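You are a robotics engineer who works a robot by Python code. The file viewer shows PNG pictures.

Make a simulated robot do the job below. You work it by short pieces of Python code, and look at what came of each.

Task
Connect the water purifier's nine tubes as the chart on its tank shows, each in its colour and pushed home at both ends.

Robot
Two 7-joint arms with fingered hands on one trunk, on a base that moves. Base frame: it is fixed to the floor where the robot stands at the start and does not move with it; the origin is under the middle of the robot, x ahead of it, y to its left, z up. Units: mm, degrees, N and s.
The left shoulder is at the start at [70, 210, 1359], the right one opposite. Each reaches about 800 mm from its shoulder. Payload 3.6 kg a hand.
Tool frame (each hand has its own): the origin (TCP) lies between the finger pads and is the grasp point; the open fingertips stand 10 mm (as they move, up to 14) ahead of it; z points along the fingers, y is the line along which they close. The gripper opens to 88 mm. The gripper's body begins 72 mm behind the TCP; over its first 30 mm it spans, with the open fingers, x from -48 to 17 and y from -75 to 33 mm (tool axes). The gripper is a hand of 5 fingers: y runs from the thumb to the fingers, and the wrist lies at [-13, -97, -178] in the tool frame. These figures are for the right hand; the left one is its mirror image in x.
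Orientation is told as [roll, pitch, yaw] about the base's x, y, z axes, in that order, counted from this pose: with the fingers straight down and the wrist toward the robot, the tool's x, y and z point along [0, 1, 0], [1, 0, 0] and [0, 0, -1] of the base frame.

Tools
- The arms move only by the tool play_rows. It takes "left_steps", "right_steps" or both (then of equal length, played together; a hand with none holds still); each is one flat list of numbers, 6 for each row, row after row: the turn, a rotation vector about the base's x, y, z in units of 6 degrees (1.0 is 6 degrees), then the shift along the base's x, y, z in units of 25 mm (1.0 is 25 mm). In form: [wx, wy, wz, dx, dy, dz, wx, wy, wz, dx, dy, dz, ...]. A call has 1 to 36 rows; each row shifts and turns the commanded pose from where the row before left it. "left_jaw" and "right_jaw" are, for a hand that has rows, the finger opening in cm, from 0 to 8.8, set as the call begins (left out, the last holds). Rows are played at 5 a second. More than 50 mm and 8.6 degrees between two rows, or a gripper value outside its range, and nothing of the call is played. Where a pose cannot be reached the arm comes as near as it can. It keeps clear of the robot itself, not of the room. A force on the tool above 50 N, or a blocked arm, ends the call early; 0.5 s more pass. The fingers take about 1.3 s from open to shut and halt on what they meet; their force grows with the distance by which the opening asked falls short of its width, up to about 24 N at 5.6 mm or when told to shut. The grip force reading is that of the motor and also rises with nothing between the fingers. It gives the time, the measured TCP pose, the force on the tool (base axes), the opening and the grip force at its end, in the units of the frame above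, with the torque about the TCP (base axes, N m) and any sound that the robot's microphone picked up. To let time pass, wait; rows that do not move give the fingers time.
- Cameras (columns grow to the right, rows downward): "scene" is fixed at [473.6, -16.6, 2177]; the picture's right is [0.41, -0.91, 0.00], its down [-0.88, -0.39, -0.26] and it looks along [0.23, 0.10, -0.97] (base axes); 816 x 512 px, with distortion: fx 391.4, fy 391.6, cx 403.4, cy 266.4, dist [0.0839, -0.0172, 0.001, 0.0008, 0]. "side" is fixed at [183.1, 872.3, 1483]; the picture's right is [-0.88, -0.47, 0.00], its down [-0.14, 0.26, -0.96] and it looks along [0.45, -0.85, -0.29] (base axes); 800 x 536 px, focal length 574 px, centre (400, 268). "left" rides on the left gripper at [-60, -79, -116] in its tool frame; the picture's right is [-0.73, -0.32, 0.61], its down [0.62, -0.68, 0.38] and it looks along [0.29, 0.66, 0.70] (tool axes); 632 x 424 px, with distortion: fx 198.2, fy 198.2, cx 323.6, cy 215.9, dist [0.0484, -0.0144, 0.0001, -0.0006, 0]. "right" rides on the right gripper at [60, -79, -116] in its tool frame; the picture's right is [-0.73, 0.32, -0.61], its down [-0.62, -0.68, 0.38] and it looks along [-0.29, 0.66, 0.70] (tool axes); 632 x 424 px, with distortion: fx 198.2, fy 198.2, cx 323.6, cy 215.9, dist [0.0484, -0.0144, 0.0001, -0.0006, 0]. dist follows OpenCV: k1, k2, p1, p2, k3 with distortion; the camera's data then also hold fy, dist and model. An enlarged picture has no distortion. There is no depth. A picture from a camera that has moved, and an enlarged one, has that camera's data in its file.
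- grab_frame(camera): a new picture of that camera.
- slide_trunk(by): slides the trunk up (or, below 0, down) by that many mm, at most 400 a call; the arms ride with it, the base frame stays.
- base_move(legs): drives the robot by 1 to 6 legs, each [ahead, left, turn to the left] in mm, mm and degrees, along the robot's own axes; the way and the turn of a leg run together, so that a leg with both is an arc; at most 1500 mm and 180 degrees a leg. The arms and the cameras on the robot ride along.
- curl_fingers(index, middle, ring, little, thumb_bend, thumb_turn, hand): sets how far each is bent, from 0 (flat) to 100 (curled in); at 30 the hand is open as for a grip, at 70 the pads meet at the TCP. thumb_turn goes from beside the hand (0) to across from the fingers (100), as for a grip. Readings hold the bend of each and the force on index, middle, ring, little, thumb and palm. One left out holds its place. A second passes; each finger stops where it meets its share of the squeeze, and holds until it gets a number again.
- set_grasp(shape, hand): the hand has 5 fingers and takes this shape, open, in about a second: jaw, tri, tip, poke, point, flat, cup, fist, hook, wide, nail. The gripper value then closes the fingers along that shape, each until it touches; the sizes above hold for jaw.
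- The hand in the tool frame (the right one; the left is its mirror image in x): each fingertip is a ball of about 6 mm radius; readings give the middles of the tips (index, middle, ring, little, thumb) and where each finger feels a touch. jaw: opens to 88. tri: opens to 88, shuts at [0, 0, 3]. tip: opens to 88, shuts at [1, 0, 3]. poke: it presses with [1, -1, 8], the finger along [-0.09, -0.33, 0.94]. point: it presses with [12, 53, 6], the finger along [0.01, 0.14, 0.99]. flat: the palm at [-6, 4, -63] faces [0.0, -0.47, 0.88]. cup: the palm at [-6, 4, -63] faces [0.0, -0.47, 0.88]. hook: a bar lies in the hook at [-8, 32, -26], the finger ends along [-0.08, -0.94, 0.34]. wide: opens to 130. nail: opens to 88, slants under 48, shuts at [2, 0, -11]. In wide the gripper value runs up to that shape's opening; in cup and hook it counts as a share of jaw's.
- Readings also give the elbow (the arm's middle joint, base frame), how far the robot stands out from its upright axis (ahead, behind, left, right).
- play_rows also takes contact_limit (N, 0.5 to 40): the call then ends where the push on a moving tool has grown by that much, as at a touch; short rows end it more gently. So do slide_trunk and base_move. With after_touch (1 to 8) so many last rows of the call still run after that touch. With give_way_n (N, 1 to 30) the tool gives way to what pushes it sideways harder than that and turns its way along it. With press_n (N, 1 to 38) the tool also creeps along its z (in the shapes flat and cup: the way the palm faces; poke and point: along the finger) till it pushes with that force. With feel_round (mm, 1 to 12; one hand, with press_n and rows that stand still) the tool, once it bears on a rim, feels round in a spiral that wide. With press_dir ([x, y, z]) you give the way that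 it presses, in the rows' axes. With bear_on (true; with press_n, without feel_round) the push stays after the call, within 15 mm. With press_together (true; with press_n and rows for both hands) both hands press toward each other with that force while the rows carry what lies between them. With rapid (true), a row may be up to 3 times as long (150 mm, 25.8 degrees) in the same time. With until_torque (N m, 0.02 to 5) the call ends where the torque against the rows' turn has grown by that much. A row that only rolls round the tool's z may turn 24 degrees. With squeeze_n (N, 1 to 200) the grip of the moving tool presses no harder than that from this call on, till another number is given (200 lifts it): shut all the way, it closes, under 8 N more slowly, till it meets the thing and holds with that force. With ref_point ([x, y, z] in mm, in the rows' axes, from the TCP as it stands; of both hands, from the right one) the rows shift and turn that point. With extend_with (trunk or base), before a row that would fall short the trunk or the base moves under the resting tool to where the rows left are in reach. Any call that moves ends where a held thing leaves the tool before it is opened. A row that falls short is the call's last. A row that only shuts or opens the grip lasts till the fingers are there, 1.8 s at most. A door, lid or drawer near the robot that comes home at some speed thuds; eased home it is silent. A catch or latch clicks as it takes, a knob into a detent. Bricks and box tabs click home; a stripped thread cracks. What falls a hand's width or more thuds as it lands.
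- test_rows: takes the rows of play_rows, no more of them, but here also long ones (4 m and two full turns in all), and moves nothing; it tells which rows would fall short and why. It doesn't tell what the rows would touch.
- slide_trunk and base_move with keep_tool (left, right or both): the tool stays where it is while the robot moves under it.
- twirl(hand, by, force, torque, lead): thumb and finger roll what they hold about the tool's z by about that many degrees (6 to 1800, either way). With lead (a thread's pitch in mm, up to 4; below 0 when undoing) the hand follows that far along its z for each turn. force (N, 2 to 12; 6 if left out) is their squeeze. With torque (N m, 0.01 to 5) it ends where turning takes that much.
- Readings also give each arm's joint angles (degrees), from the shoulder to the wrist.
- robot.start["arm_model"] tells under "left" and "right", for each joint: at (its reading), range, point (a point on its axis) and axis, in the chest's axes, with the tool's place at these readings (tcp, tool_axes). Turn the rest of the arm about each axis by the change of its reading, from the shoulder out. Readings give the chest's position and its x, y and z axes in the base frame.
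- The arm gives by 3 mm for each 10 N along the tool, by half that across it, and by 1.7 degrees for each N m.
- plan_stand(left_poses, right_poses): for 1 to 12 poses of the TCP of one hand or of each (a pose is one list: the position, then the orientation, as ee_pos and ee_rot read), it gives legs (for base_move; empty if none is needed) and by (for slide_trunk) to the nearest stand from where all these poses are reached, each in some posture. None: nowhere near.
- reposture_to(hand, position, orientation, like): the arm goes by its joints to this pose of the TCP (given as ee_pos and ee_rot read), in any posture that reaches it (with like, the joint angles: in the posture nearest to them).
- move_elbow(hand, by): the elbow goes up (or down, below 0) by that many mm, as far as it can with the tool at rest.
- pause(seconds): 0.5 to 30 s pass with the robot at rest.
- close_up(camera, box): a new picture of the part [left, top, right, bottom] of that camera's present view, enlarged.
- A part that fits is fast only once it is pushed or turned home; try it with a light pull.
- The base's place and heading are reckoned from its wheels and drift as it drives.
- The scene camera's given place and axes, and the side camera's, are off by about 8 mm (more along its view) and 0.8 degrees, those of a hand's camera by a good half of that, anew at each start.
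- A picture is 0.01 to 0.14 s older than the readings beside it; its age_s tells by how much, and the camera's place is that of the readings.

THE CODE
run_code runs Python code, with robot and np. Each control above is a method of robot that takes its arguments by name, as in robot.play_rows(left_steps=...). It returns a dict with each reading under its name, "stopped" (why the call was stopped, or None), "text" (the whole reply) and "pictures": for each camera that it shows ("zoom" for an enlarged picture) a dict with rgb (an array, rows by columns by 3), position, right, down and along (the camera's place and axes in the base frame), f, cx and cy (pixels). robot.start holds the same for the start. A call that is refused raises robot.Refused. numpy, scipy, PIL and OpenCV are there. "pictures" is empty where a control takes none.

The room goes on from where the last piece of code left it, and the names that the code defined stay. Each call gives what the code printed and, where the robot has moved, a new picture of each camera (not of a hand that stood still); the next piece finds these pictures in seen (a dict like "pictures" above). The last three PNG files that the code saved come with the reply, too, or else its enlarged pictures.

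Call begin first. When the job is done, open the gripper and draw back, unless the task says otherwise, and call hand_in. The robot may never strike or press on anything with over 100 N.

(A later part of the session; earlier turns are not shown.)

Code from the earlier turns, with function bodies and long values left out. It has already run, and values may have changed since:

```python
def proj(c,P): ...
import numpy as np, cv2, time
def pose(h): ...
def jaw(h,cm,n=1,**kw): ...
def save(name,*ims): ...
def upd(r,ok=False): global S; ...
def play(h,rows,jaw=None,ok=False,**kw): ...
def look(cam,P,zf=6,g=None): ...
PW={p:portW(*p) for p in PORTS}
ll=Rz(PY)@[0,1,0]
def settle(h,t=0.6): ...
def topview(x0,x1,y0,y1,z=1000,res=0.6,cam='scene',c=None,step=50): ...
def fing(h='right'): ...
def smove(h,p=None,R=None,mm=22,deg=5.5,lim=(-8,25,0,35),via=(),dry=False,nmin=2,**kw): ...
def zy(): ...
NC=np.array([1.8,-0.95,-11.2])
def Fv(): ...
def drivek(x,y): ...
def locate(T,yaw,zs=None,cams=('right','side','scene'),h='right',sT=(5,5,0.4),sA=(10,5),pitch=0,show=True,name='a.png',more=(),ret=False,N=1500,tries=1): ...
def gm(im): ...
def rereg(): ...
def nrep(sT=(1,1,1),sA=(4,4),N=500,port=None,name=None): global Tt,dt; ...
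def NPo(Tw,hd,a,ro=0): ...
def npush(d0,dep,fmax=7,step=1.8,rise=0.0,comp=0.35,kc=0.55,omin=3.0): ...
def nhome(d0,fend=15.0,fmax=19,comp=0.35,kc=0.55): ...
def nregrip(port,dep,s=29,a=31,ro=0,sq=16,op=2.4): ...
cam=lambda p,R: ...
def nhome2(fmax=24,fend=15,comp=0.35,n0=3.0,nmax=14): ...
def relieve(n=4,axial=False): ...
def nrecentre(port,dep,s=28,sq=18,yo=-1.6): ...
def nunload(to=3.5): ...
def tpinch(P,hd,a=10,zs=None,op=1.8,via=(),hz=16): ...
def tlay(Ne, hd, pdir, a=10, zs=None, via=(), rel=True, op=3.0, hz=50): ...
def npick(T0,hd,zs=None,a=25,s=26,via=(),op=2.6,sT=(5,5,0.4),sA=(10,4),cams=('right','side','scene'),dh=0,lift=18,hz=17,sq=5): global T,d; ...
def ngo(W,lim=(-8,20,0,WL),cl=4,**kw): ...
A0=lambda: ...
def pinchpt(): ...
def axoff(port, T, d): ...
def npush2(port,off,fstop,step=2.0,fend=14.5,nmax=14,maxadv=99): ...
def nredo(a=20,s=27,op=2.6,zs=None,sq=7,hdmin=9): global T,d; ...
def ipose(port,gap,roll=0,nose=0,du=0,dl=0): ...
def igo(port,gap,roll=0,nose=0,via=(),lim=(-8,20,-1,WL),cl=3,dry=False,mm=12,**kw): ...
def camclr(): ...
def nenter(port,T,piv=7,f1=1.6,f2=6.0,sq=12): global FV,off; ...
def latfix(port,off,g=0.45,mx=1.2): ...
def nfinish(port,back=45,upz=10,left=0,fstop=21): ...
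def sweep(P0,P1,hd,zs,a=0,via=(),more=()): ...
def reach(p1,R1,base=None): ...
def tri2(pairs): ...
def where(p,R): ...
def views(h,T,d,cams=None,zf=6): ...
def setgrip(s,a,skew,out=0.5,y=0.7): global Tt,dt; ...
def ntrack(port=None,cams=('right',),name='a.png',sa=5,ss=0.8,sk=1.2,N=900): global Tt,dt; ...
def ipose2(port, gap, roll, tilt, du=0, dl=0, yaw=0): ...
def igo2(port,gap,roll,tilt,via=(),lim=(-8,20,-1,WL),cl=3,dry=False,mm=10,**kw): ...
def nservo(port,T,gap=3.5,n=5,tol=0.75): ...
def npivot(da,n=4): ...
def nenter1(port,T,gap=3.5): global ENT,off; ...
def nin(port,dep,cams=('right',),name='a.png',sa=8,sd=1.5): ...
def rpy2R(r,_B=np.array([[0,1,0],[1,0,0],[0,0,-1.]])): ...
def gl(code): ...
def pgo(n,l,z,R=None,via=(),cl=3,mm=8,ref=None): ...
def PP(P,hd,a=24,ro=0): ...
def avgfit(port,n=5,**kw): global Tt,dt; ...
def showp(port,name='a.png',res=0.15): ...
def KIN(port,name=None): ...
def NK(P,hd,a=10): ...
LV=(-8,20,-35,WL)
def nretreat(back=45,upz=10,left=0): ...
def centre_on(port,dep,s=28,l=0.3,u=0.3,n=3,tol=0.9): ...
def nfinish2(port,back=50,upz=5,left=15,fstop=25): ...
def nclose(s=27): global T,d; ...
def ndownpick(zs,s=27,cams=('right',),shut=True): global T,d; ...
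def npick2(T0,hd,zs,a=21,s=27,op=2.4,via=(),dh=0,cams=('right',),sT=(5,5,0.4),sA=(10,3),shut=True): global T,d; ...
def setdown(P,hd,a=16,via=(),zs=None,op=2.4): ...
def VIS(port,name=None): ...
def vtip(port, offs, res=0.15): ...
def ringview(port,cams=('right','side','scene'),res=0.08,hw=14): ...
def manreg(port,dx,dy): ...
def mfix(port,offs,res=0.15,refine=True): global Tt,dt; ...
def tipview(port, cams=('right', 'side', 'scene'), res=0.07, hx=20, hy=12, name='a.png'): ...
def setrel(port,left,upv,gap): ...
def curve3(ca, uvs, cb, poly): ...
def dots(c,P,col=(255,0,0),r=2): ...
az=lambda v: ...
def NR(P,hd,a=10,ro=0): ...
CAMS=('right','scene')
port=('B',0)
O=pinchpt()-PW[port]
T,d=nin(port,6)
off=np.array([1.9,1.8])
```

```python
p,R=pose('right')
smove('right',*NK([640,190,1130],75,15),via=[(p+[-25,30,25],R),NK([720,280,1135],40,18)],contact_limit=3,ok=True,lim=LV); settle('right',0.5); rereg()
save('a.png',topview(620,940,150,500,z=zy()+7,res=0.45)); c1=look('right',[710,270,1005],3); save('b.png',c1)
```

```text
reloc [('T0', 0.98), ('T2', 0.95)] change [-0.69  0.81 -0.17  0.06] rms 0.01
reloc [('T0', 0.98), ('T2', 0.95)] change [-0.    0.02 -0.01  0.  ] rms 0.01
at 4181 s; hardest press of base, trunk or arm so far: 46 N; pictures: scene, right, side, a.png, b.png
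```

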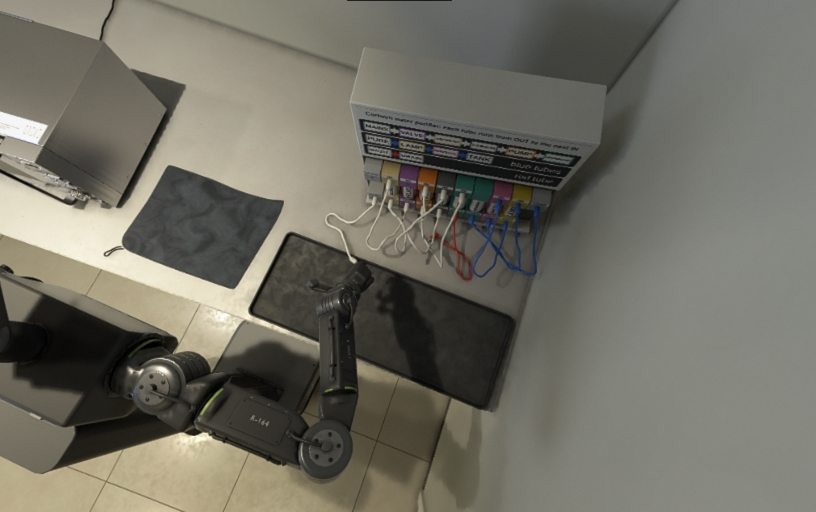

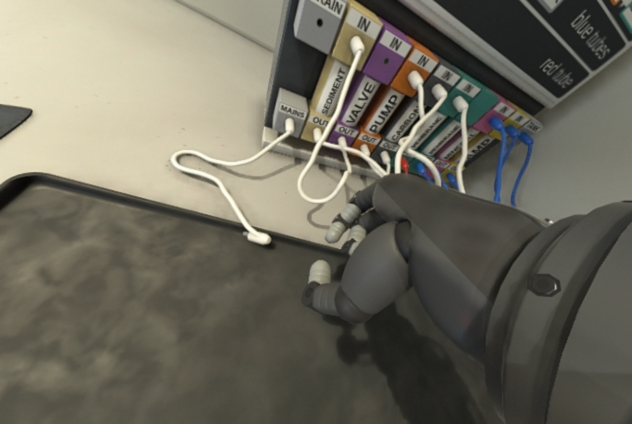

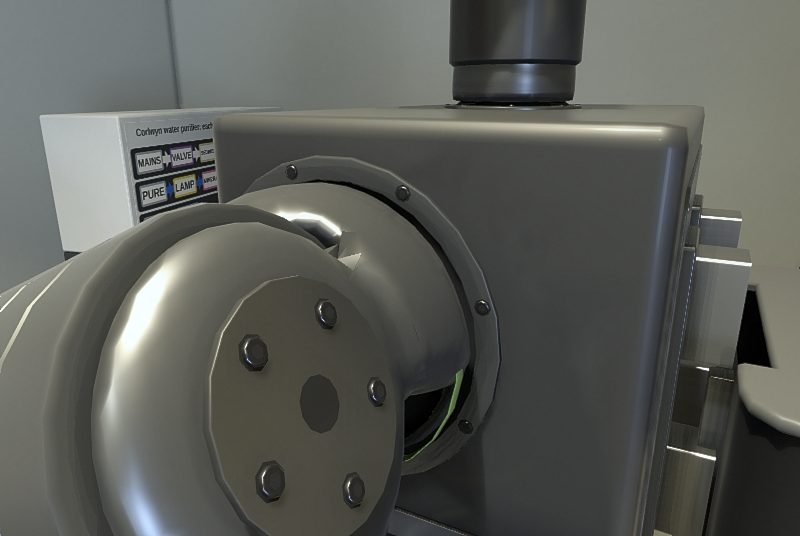

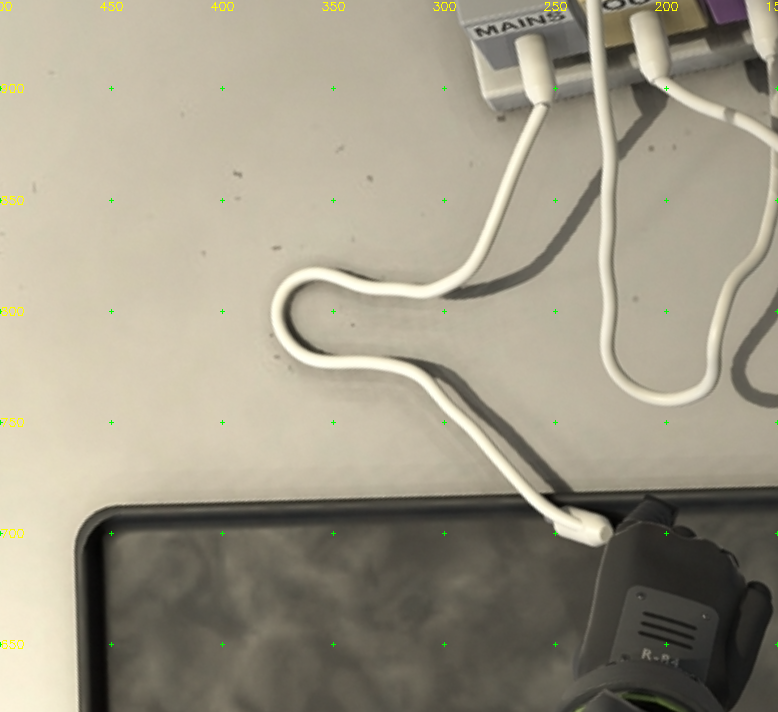

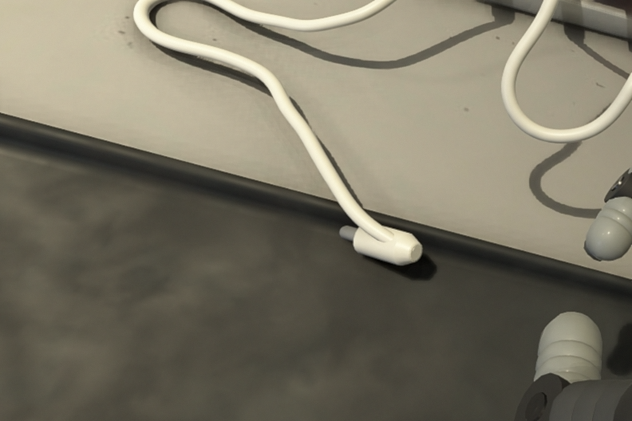

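```python
c3=look('scene',[730,280,1005],6); im=c3['rgb'].copy()
poly=[proj(c3,[[x,y,zy()+7]])[0] for x,y in ((778,325),(770,305),(755,293),(744,283),(728,270),(715,258),(708,246),(703,236))]
L5=curve3(c1,[(270,82),(290,113),(310,143),(330,175),(350,205),(368,224),(385,235)],c3,poly)
for q in poly: cv2.circle(im,(int(q[0]),int(q[1])),2,(255,0,0),-1)
save('a.png',im)
```

```text
(270, 82) [ 771.12  308.76 1004.95] 0.2
(290, 113) [ 757.36  294.76 1004.8 ] 0.2
(310, 143) [ 741.72  280.68 1008.72] 0.1
(330, 175) [ 725.42  267.01 1013.32] 0.1
(350, 205) [ 712.27  254.7  1015.78] 0.2
(368, 224) [ 706.88  245.3  1013.92] 0.1
(385, 235) [ 702.53  237.31 1016.55] 0.2
at 4181 s; hardest press of base, trunk or arm so far: 46 N; pictures: a.png
```

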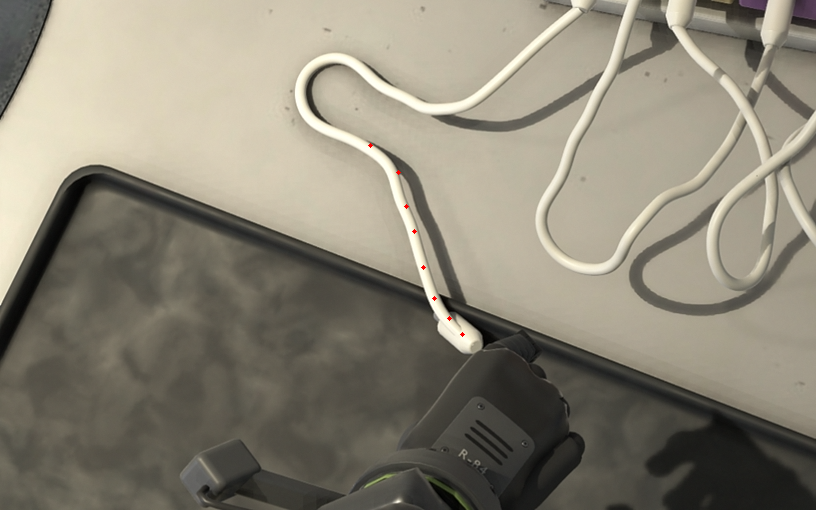

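```python
P=np.array([726.5,268,1013.3]); p,R=NR(P,42,2,8); print(reach(p,R))
smove('right',p+[0,0,14],R,via=[(p+[-15,0,60],R)],mm=12,contact_limit=2.5,ok=True,jaw=2.0); settle('right',0.5)
e=P-(pose('right')[0]+pose('right')[1]@NC)
play('right',[[0,0,0,*(e/75)]]*3+[[0]*6]*3,contact_limit=2,ok=True); print(pose('right')[0]+pose('right')[1]@NC,Fv())
c=look('right',P,4); a=dots(c,L5)
play('right',[[0]*6]*8,0,squeeze_n=6); fing(); print(Fv())
save('a.png',a,dots(look('right',P,4),L5))
```

```text
mg 19 q [87, 47, -126, 99, 48, -62, 121] E [506, 137, 1370]
[ 725.59  266.7  1013.78] [-0.33 -0.19  0.03]
  tips [[7.6, 3.2, -9.0], [-6.5, -2.1, -49.7], [3.9, -11.1, -11.8]] touch [] f [0.1, 0.1, 0.0, 0.0, 0.1, 0.0] open 0.0 grip 6.1 t 4193.7
[ 0.07 -0.11  0.16]
at 4194 s; hardest press of base, trunk or arm so far: 46 N; pictures: scene, right, side, a.png
```

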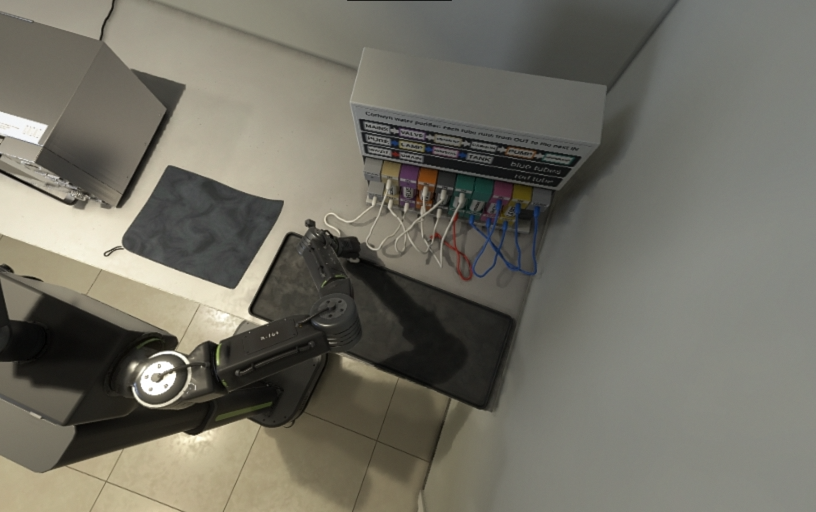

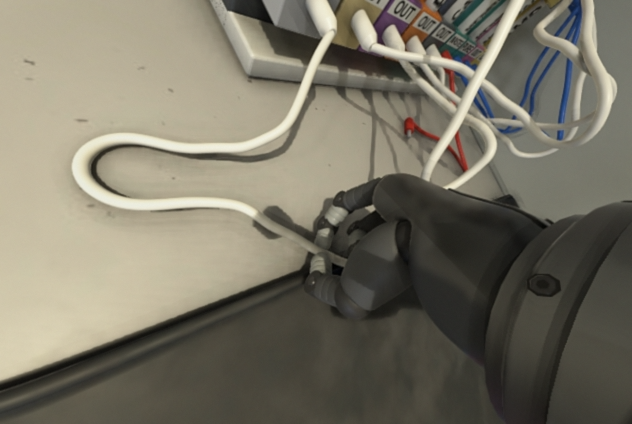

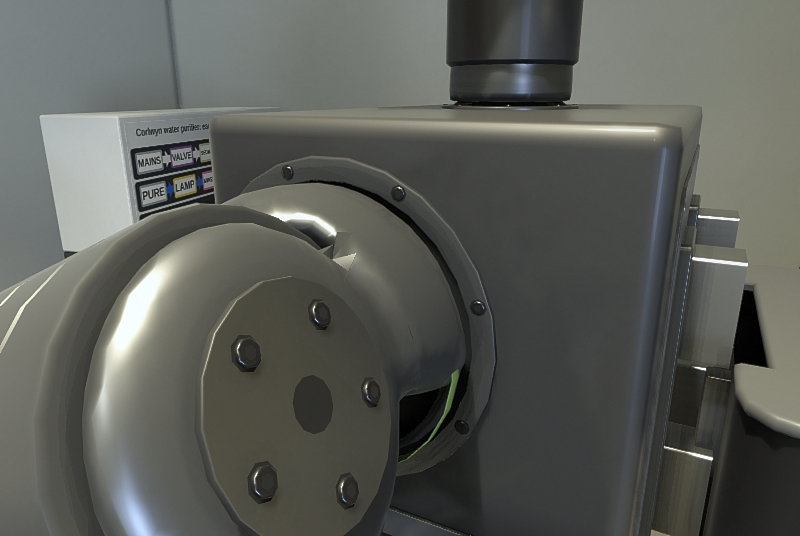

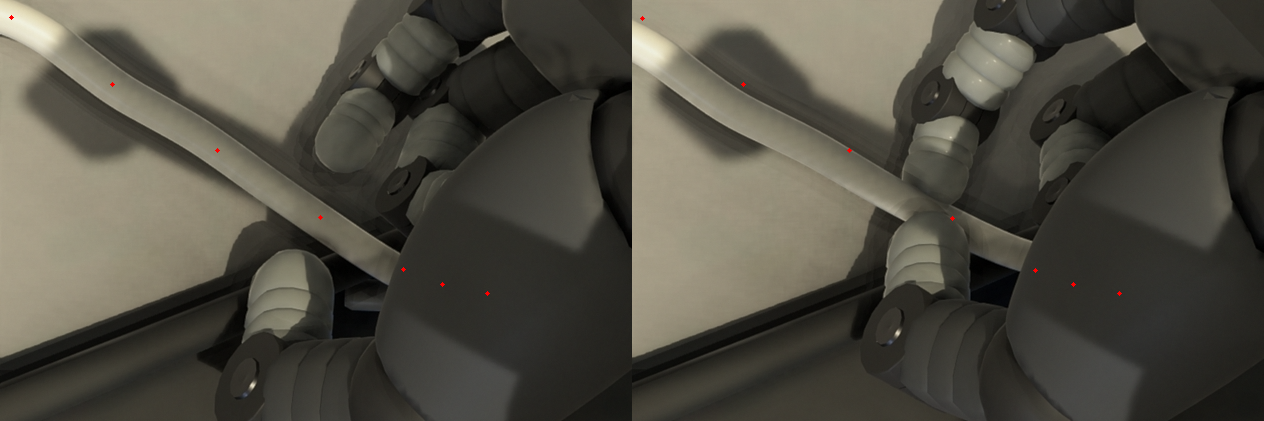

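```python
smove('right',*NR([715,272,1070],38,2,5),mm=8,contact_limit=2.5,ok=True); fing()
drivek(120,575)
print(reach(*NR([560,285,1065],15,2,5)))
smove('right',*NR([600,285,1065],18,2,5),mm=9,deg=2.5,contact_limit=2.5,ok=True); settle('right',0.5); fing(); print(Fv())
save('a.png',topview(500,920,150,450,z=zy()+40,res=0.55))
```

```text
tips [[7.6, 3.2, -9.0], [-6.5, -2.1, -49.7], [3.9, -11.1, -11.8]] touch [] f [0.0, 0.0, 0.0, 0.1, 0.0, 0.0] open 0.0 grip 5.7 t 4196.7
base [122.2, 573.5, -1.6]
right t 4199.7 p [714.9, 270.1, 1057.9] rot [1.7, 4.8, -51.8] F [0.3, 0.3, -0.6] M [0.03, 0.01, 0.01] open 0.0 grip 5.9 
   q [86.6, 40.9, -114.1, 81.8, 55.9, -67.4, 107.4] elbow [428.9, 178.9, 1373.6]
mg 5 q [105, 41, -142, 115, 63, -74, 156] E [422, 169, 1440]
  tips [[7.6, 3.2, -9.0], [-6.5, -2.1, -49.7], [3.9, -11.1, -11.8]] touch [] f [0.0, 0.0, 0.0, 0.0, 0.0, 0.1] open 0.0 grip 5.8 t 4206.0
[ 0.62  0.22 -0.46]
at 4206 s; hardest press of base, trunk or arm so far: 46 N; pictures: scene, right, left, side, a.png
```

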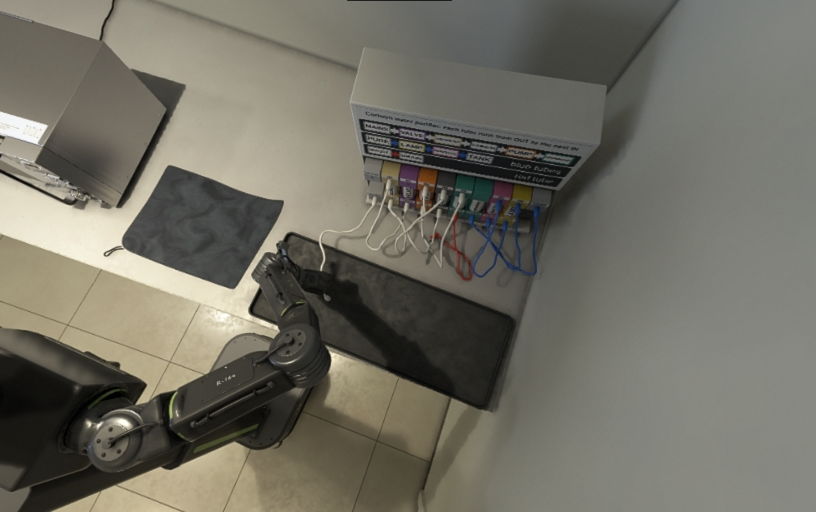

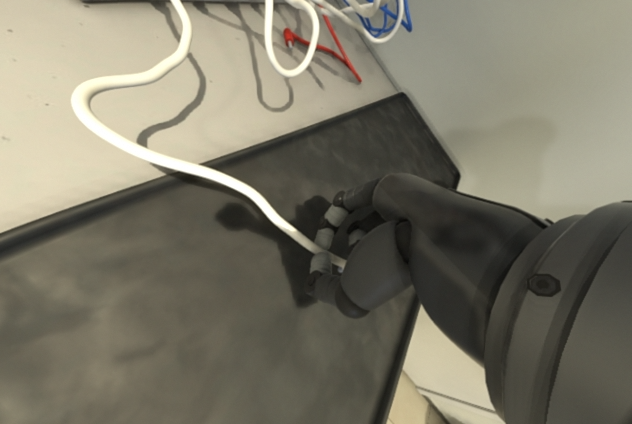

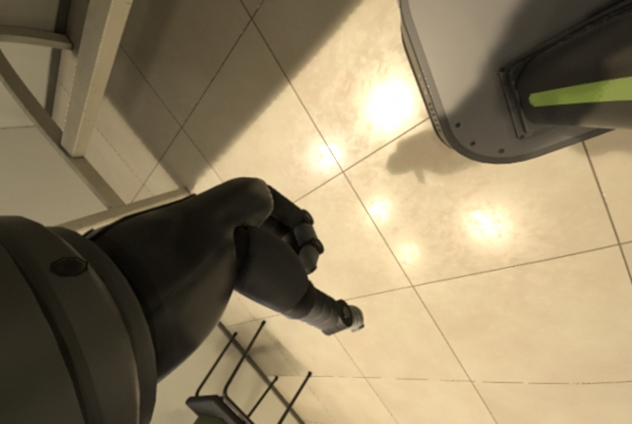

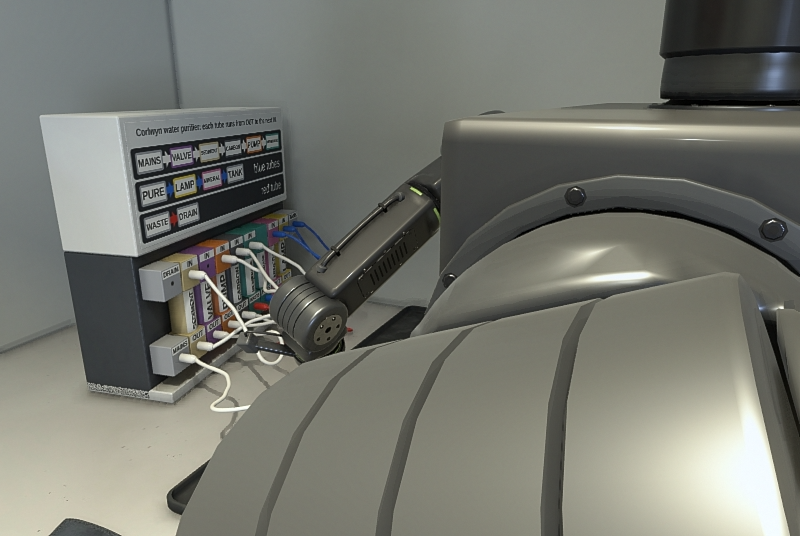

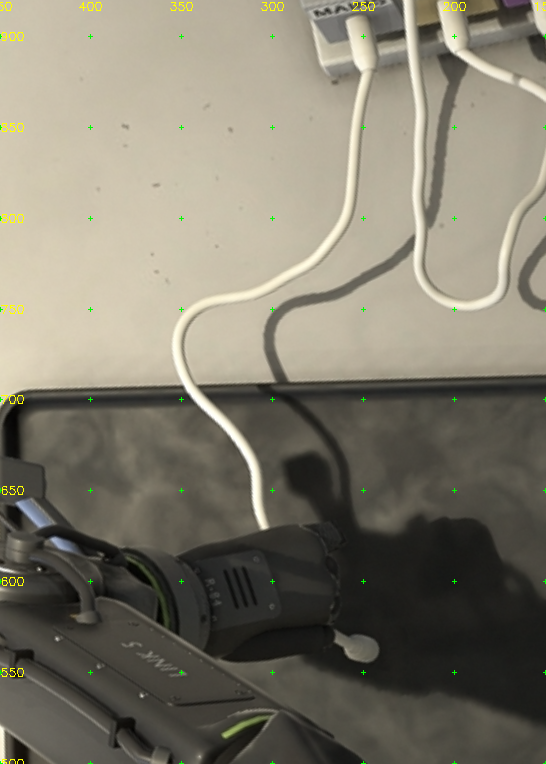

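```python
def mF(): r=upd(robot.pause(seconds=1.0)); return Fv()
print(mF())
smove('right',*NR([558,285,1065],24,2,8),mm=6,deg=2.5,contact_limit=2.5,ok=True); print(pose('right')[0],mF())
for x in (600,640,680):
    smove('right',*NR([x,290,1065],22,2,5),mm=9,deg=2.5,contact_limit=2.5,ok=True); print(x,mF())
fing(); save('a.png',topview(500,920,150,450,z=zy()+40,res=0.55))
```

```text
[ 0.11 -0.14 -0.52]
[ 556.3  284.9 1054.1] [ 0.72 -0.2  -0.22]
600 [ 0.05 -0.06 -0.24]
  off target by 3.4 mm 0.1 deg [ 1.42  1.4  -2.7 ]
640 [-0.02 -0.16 -0.15]
680 [-0.2  -0.2  -0.59]
  tips [[7.6, 3.2, -9.0], [-6.5, -2.1, -49.7], [3.9, -11.1, -11.8]] touch [] f [0.0, 0.0, 0.0, 0.1, 0.0, 0.0] open 0.0 grip 6.1 t 4222.5
at 4223 s; hardest press of base, trunk or arm so far: 46 N; pictures: scene, right, side, a.png
```

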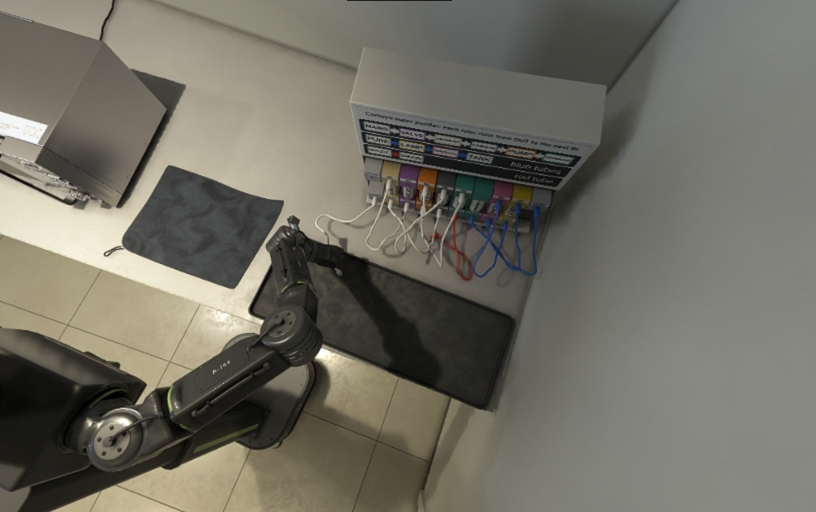

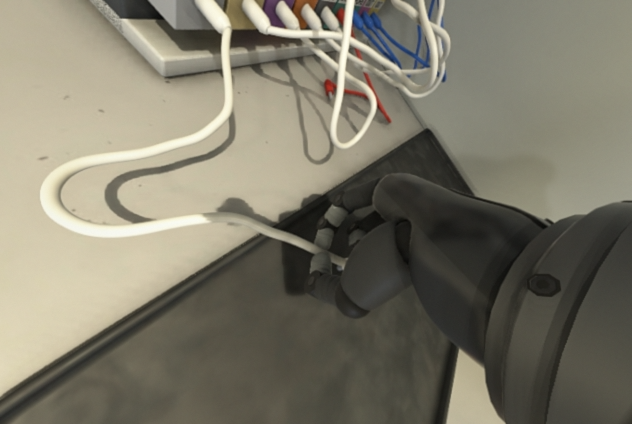

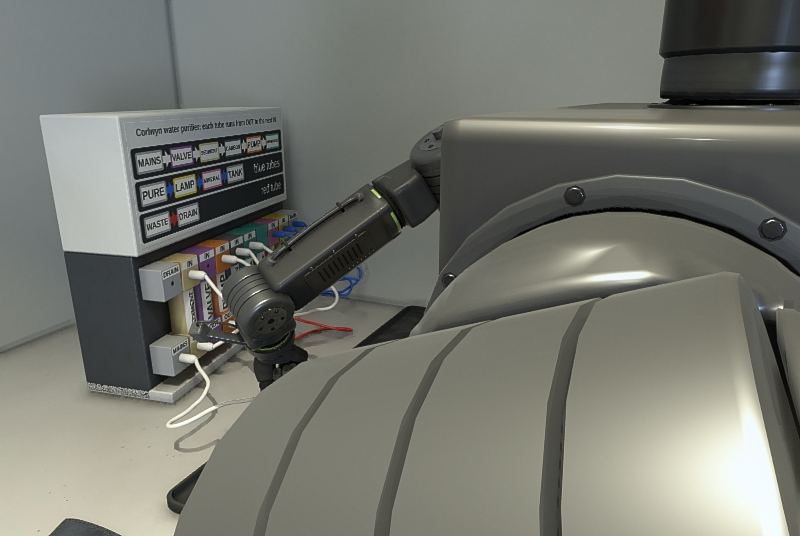

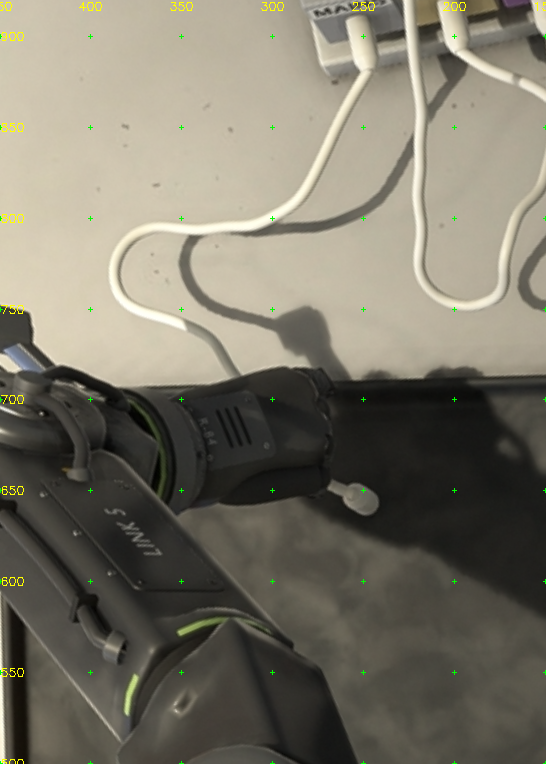

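```python
smove('right',*NR([560,285,1065],24,2,8),mm=12,deg=2.5,contact_limit=2.5,ok=True)
smove('right',*NR([538,285,1065],24,2,8),mm=3,deg=2.5,contact_limit=2.0,ok=True); print(pose('right')[0],mF())
z0=zy()-994
K=[NR([x,y,z+z0],22,2,6) for x,y,z in ((592,302,1066),(594,302,1046),(604,302,1042),(620,302,1030),(632,302,1014),(635,302,1005))]
smove('right',*K[-1],via=K[:-1],mm=7,deg=2.5,contact_limit=2.0,ok=True); settle('right',0.5); fing(); print(pose('right')[0])
save('a.png',topview(500,920,150,450,z=zy()+7,res=0.55),look('scene',[590,262,1000],8))
```

```text
>> stopped in row 11 (right hand): the force on the tool changed by as much as was asked; the commanded pose now lies on the row's line, as far along as the tool got
[ 536.3  285.5 1054.8] [ 2.27 -0.71 -0.13]
  tips [[2.9, 4.8, -9.5], [-6.5, -2.1, -49.7], [2.2, -9.9, -10.9]] touch [] f [0.0, 0.1, 0.0, 0.1, 0.0, 0.1] open 0.0 grip 6.2 t 4239.4
[633.5 302.  994.4]
at 4239 s; hardest press of base, trunk or arm so far: 46 N; pictures: scene, right, side, a.png
```

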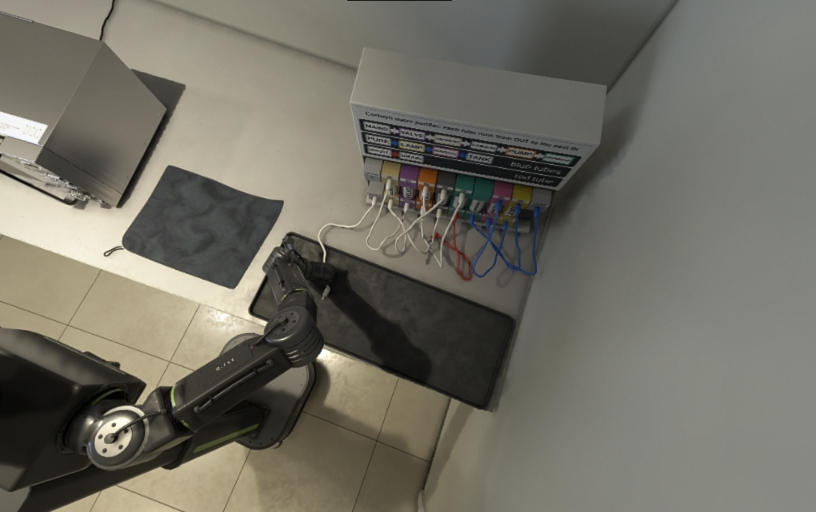

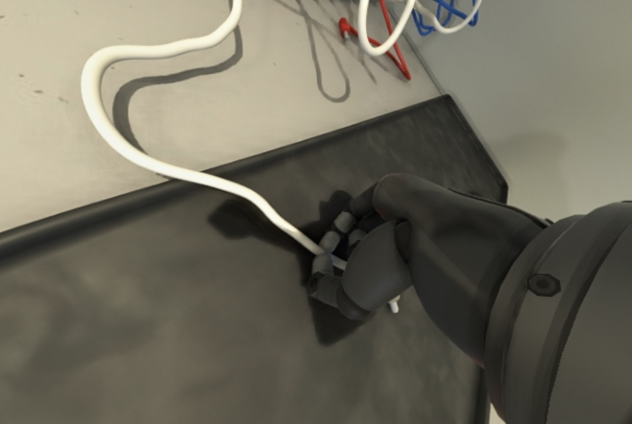

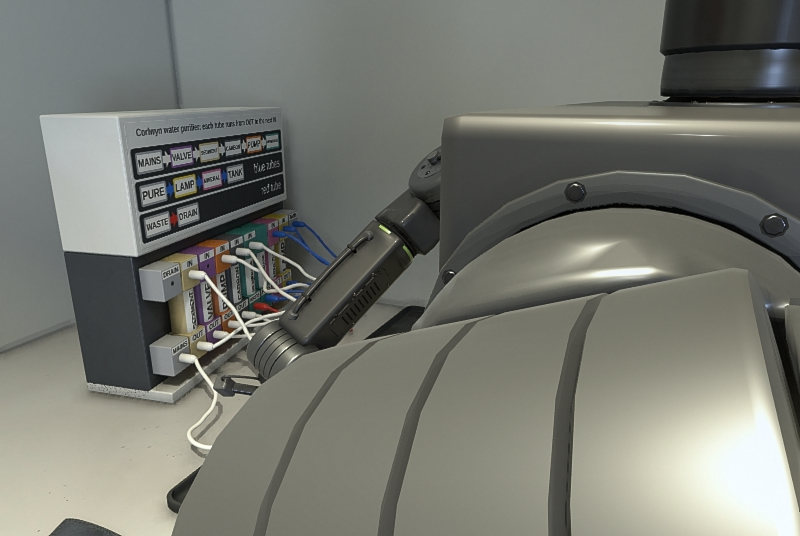

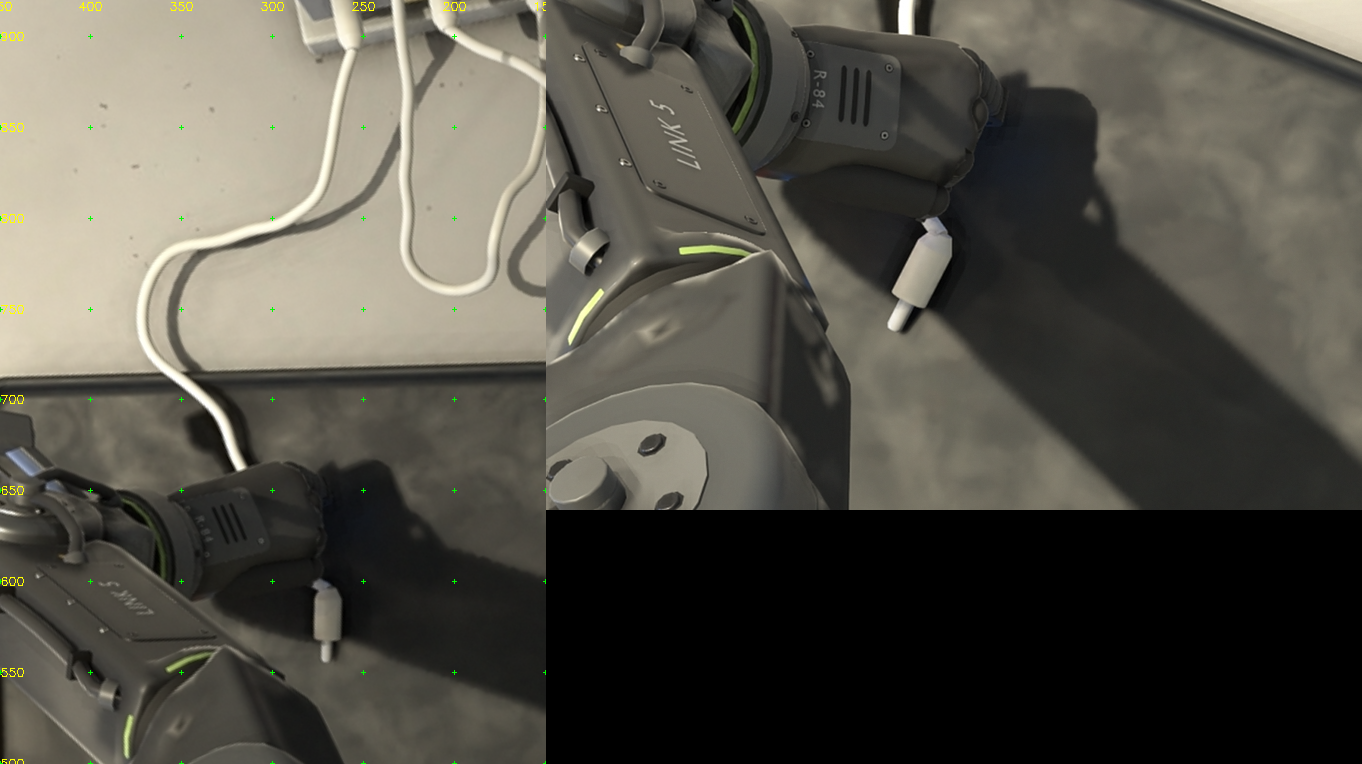

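```python
p,R=pose('right'); smove('right',p+[28,-1,1],mm=7,contact_limit=2,ok=True)
jaw('right',0.8,4); jaw('right',3.0,5)
p,R=pose('right'); smove('right',p+[0,0,60],mm=9,contact_limit=2,ok=True); settle('right',0.5)
smove('right',*NK([640,170,1120],110,10),via=[NK([650,260,1110],50,8)],contact_limit=3,ok=True,jaw=2.4); settle('right',0.5)
save('a.png',topview(500,920,150,450,z=zy()+7,res=0.55),look('right',[630,270,1000],2.5))
```

```text
at 4255 s; hardest press of base, trunk or arm so far: 46 N; pictures: scene, right, side, a.png
```

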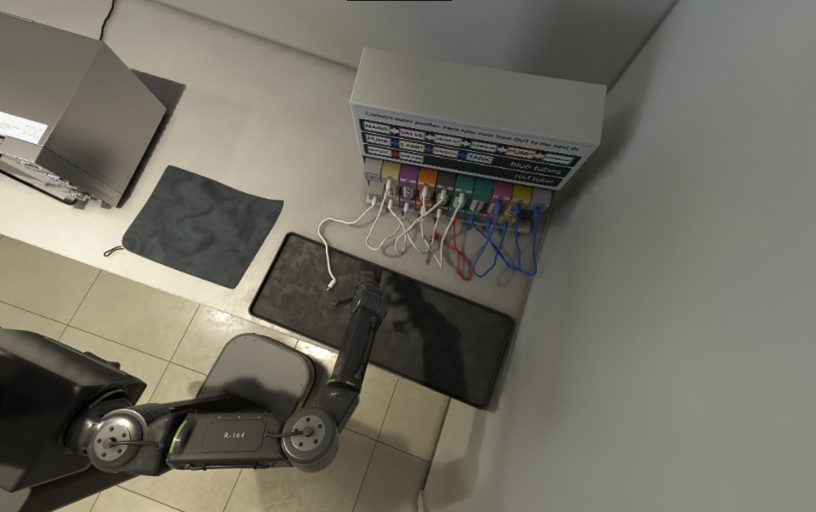

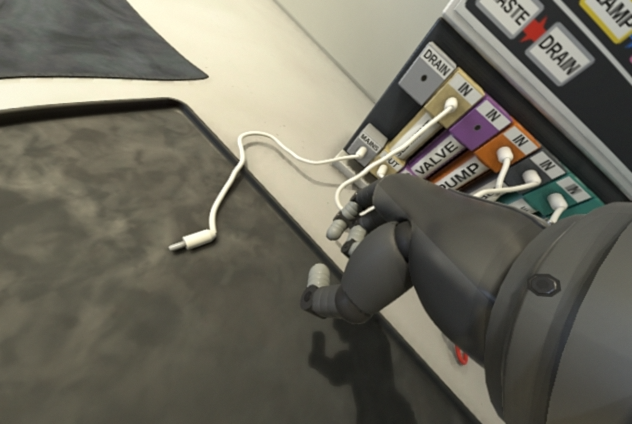

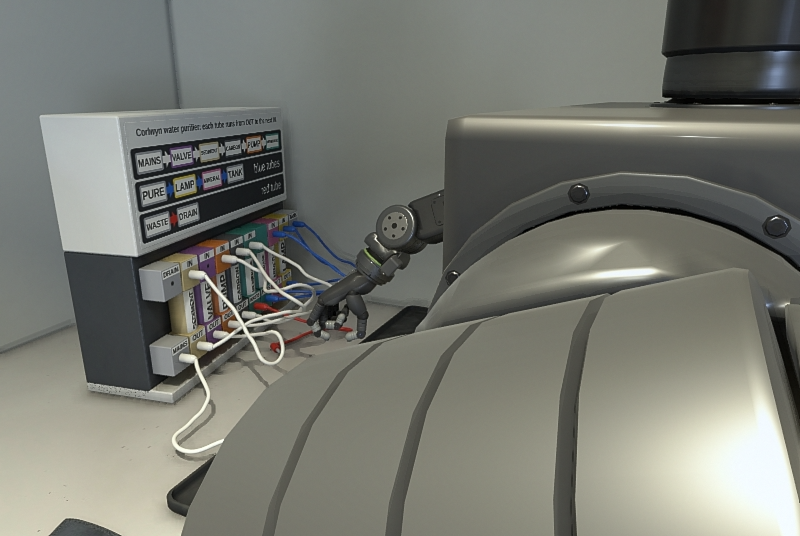

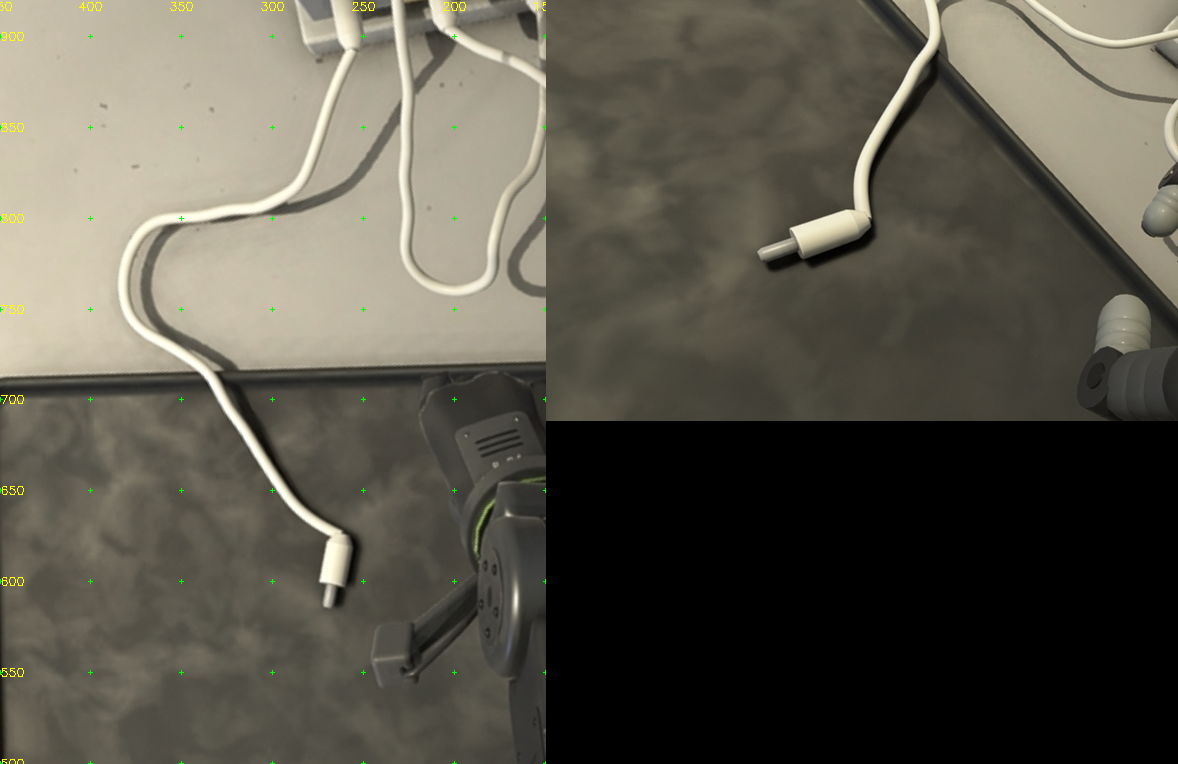

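```python
rereg(); T,d=locate([586,269,zy()+7],171,zy(),cams=CAMS,sT=(4,4,0.4),sA=(6,2),N=3000,name=None)
print(reach(*NR(T-d*27,171,21)))
npick2(T,171,zy(),a=21,s=27.5,op=2.3,sT=(3,3,0.4),sA=(4,2),via=[NK([620,230,1080],150,15)])
```

```text
reloc [('T0', 0.98), ('T2', 0.95)] change [ 4.03  0.01 -1.18  0.01] rms 0.00
reloc [('T0', 0.99), ('T2', 0.96)] change [ 0.07 -0.02  0.02 -0.  ] rms 0.00
fit T [ 590.99  267.9  1008.59] d [-0.97  0.1   0.21] yaw 174.3 pitch 12.2 ['right 69/74/77', 'scene 15/28/77']
mg 5 q [73, 35, -121, 38, 156, -76, -95] E [430, 199, 1309]
fit T [ 588.87  270.07 1003.39] d [-0.99  0.16  0.06] yaw 170.9 pitch 3.3 ['right 56/57/77']
fit T [ 589.07  270.19 1002.18] d [-0.98  0.17  0.02] yaw 170.0 pitch 1.3 ['right 60/60/77']
  >> stopped in row 8 (right hand): the force on the tool changed by as much as was asked; the commanded pose now lies on the row's line, as far along as the tool got
NC [-0.58 -0.17  0.76] [0.2, 0.1, 0.0, 0.0, 0.2, 0.0] []
fit T [ 588.2   270.49 1001.16] d [-0.98  0.2  -0.01] yaw 168.8 pitch -0.5 ['right 64/64/77']
s 27.86882228534205 side 0.1792122386734722
  NC-C [0.88 0.01 0.89] touch [] [0.2, 0.1, 0.0, 0.0, 0.2, 0.0]
  tips [[2.8, 8.9, -10.7], [-6.6, -2.3, -49.4], [1.6, -13.0, -12.2]] touch [[1.4, 7.2, -9.2], [0.9, -8.8, -10.0]] f [9.6, 0.0, 0.0, 0.0, 8.9, 0.0] open 8.7 grip 8.5 t 4268.6
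  t4268.6 s 27.8 out 2.2 y 0.1 a 20.8 skew -1.1 | I [  2.8   8.9 -10.7] T [  1.6 -13.  -12.2] I 9.6 M 0.0 T 8.9 o 8.7
  tips [[2.6, 7.5, -11.1], [-6.6, -2.3, -49.4], [1.6, -13.0, -12.2]] touch [[2.1, 6.4, -9.7], [1.8, -8.5, -10.9]] f [12.9, 0.0, 0.0, 0.0, 12.3, 0.0] open 8.1 grip 12.9 t 4269.4
  tips [[3.2, 8.3, -10.2], [-7.5, -3.1, -48.3], [1.6, -13.0, -12.2]] touch [[2.6, 4.5, -10.5], [1.6, -9.4, -10.9]] f [5.4, 0.1, 0.0, 0.0, 5.4, 0.0] open 7.2 grip 5.7 t 4270.5
  t4270.5 s 28.0 out 2.9 y -0.5 a 21.7 skew -2.7 | I [  3.2   8.3 -10.2] T [  1.6 -13.  -12.2] I 5.4 M 0.1 T 5.4 o 7.2
at 4271 s; hardest press of base, trunk or arm so far: 46 N; pictures: scene, right, side, b.png, a.png
```

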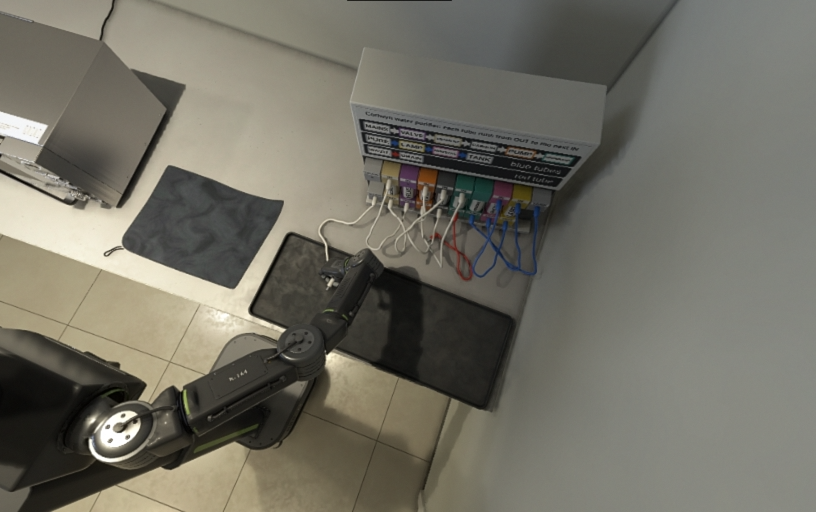

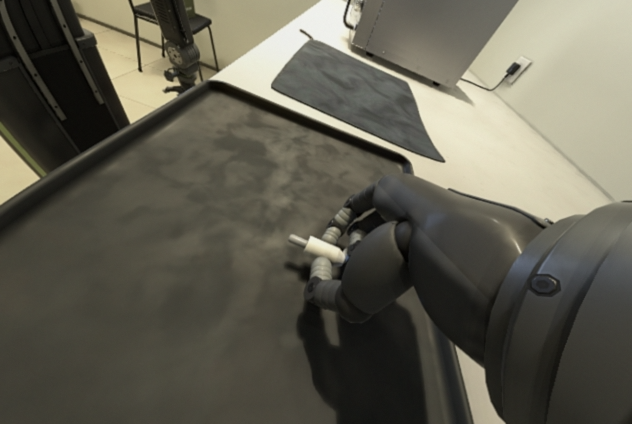

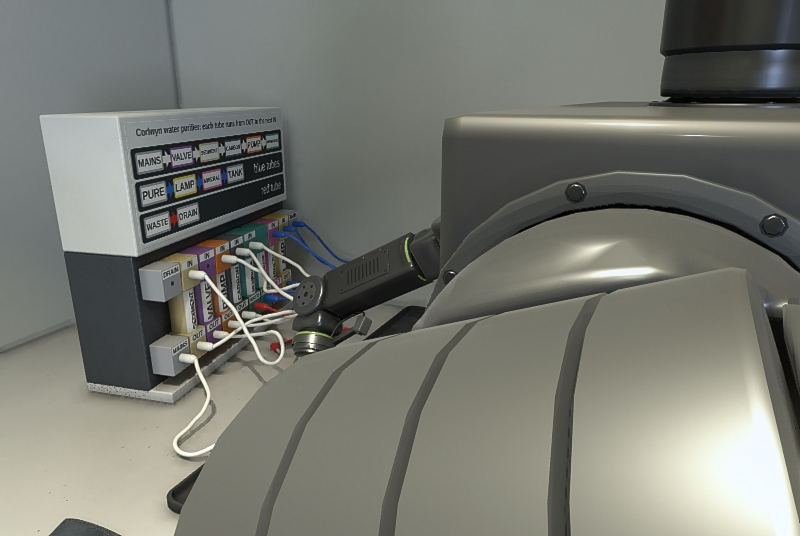

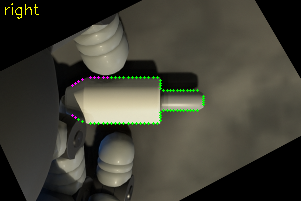

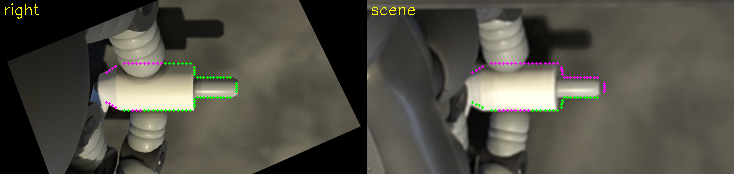

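```python
K=[PP([620,262,1060],165,21),PP([655,255,1125],145,21),PP([690,240,1165],90,21),PP([720,215,1185],55,21)]
smove('right',*K[-1],via=K[:-1],mm=11,deg=4,contact_limit=3,ok=True,lim=LV); settle('right',0.5); fing(); print(Fv())
T,d=nrep((1.5,1.5,1.5),(6,5),1500,name='a.png')
```

```text
tips [[3.2, 8.3, -10.2], [-7.5, -3.1, -48.3], [2.4, -14.2, -11.0]] touch [[3.0, 4.5, -10.2], [1.8, -9.1, -11.2]] f [5.4, 0.0, 0.0, 0.0, 5.3, 0.0] open 7.2 grip 5.1 t 4281.2
[ 0.43 -0.11 -0.17]
  t4281.2 s 25.6 out 2.4 y 3.2 a 20.3 skew -1.1 | I [  3.2   8.3 -10.2] T [  2.4 -14.2 -11. ] I 5.4 M 0.0 T 5.3 o 7.2
at 4281 s; hardest press of base, trunk or arm so far: 46 N; pictures: scene, right, side, a.png
```

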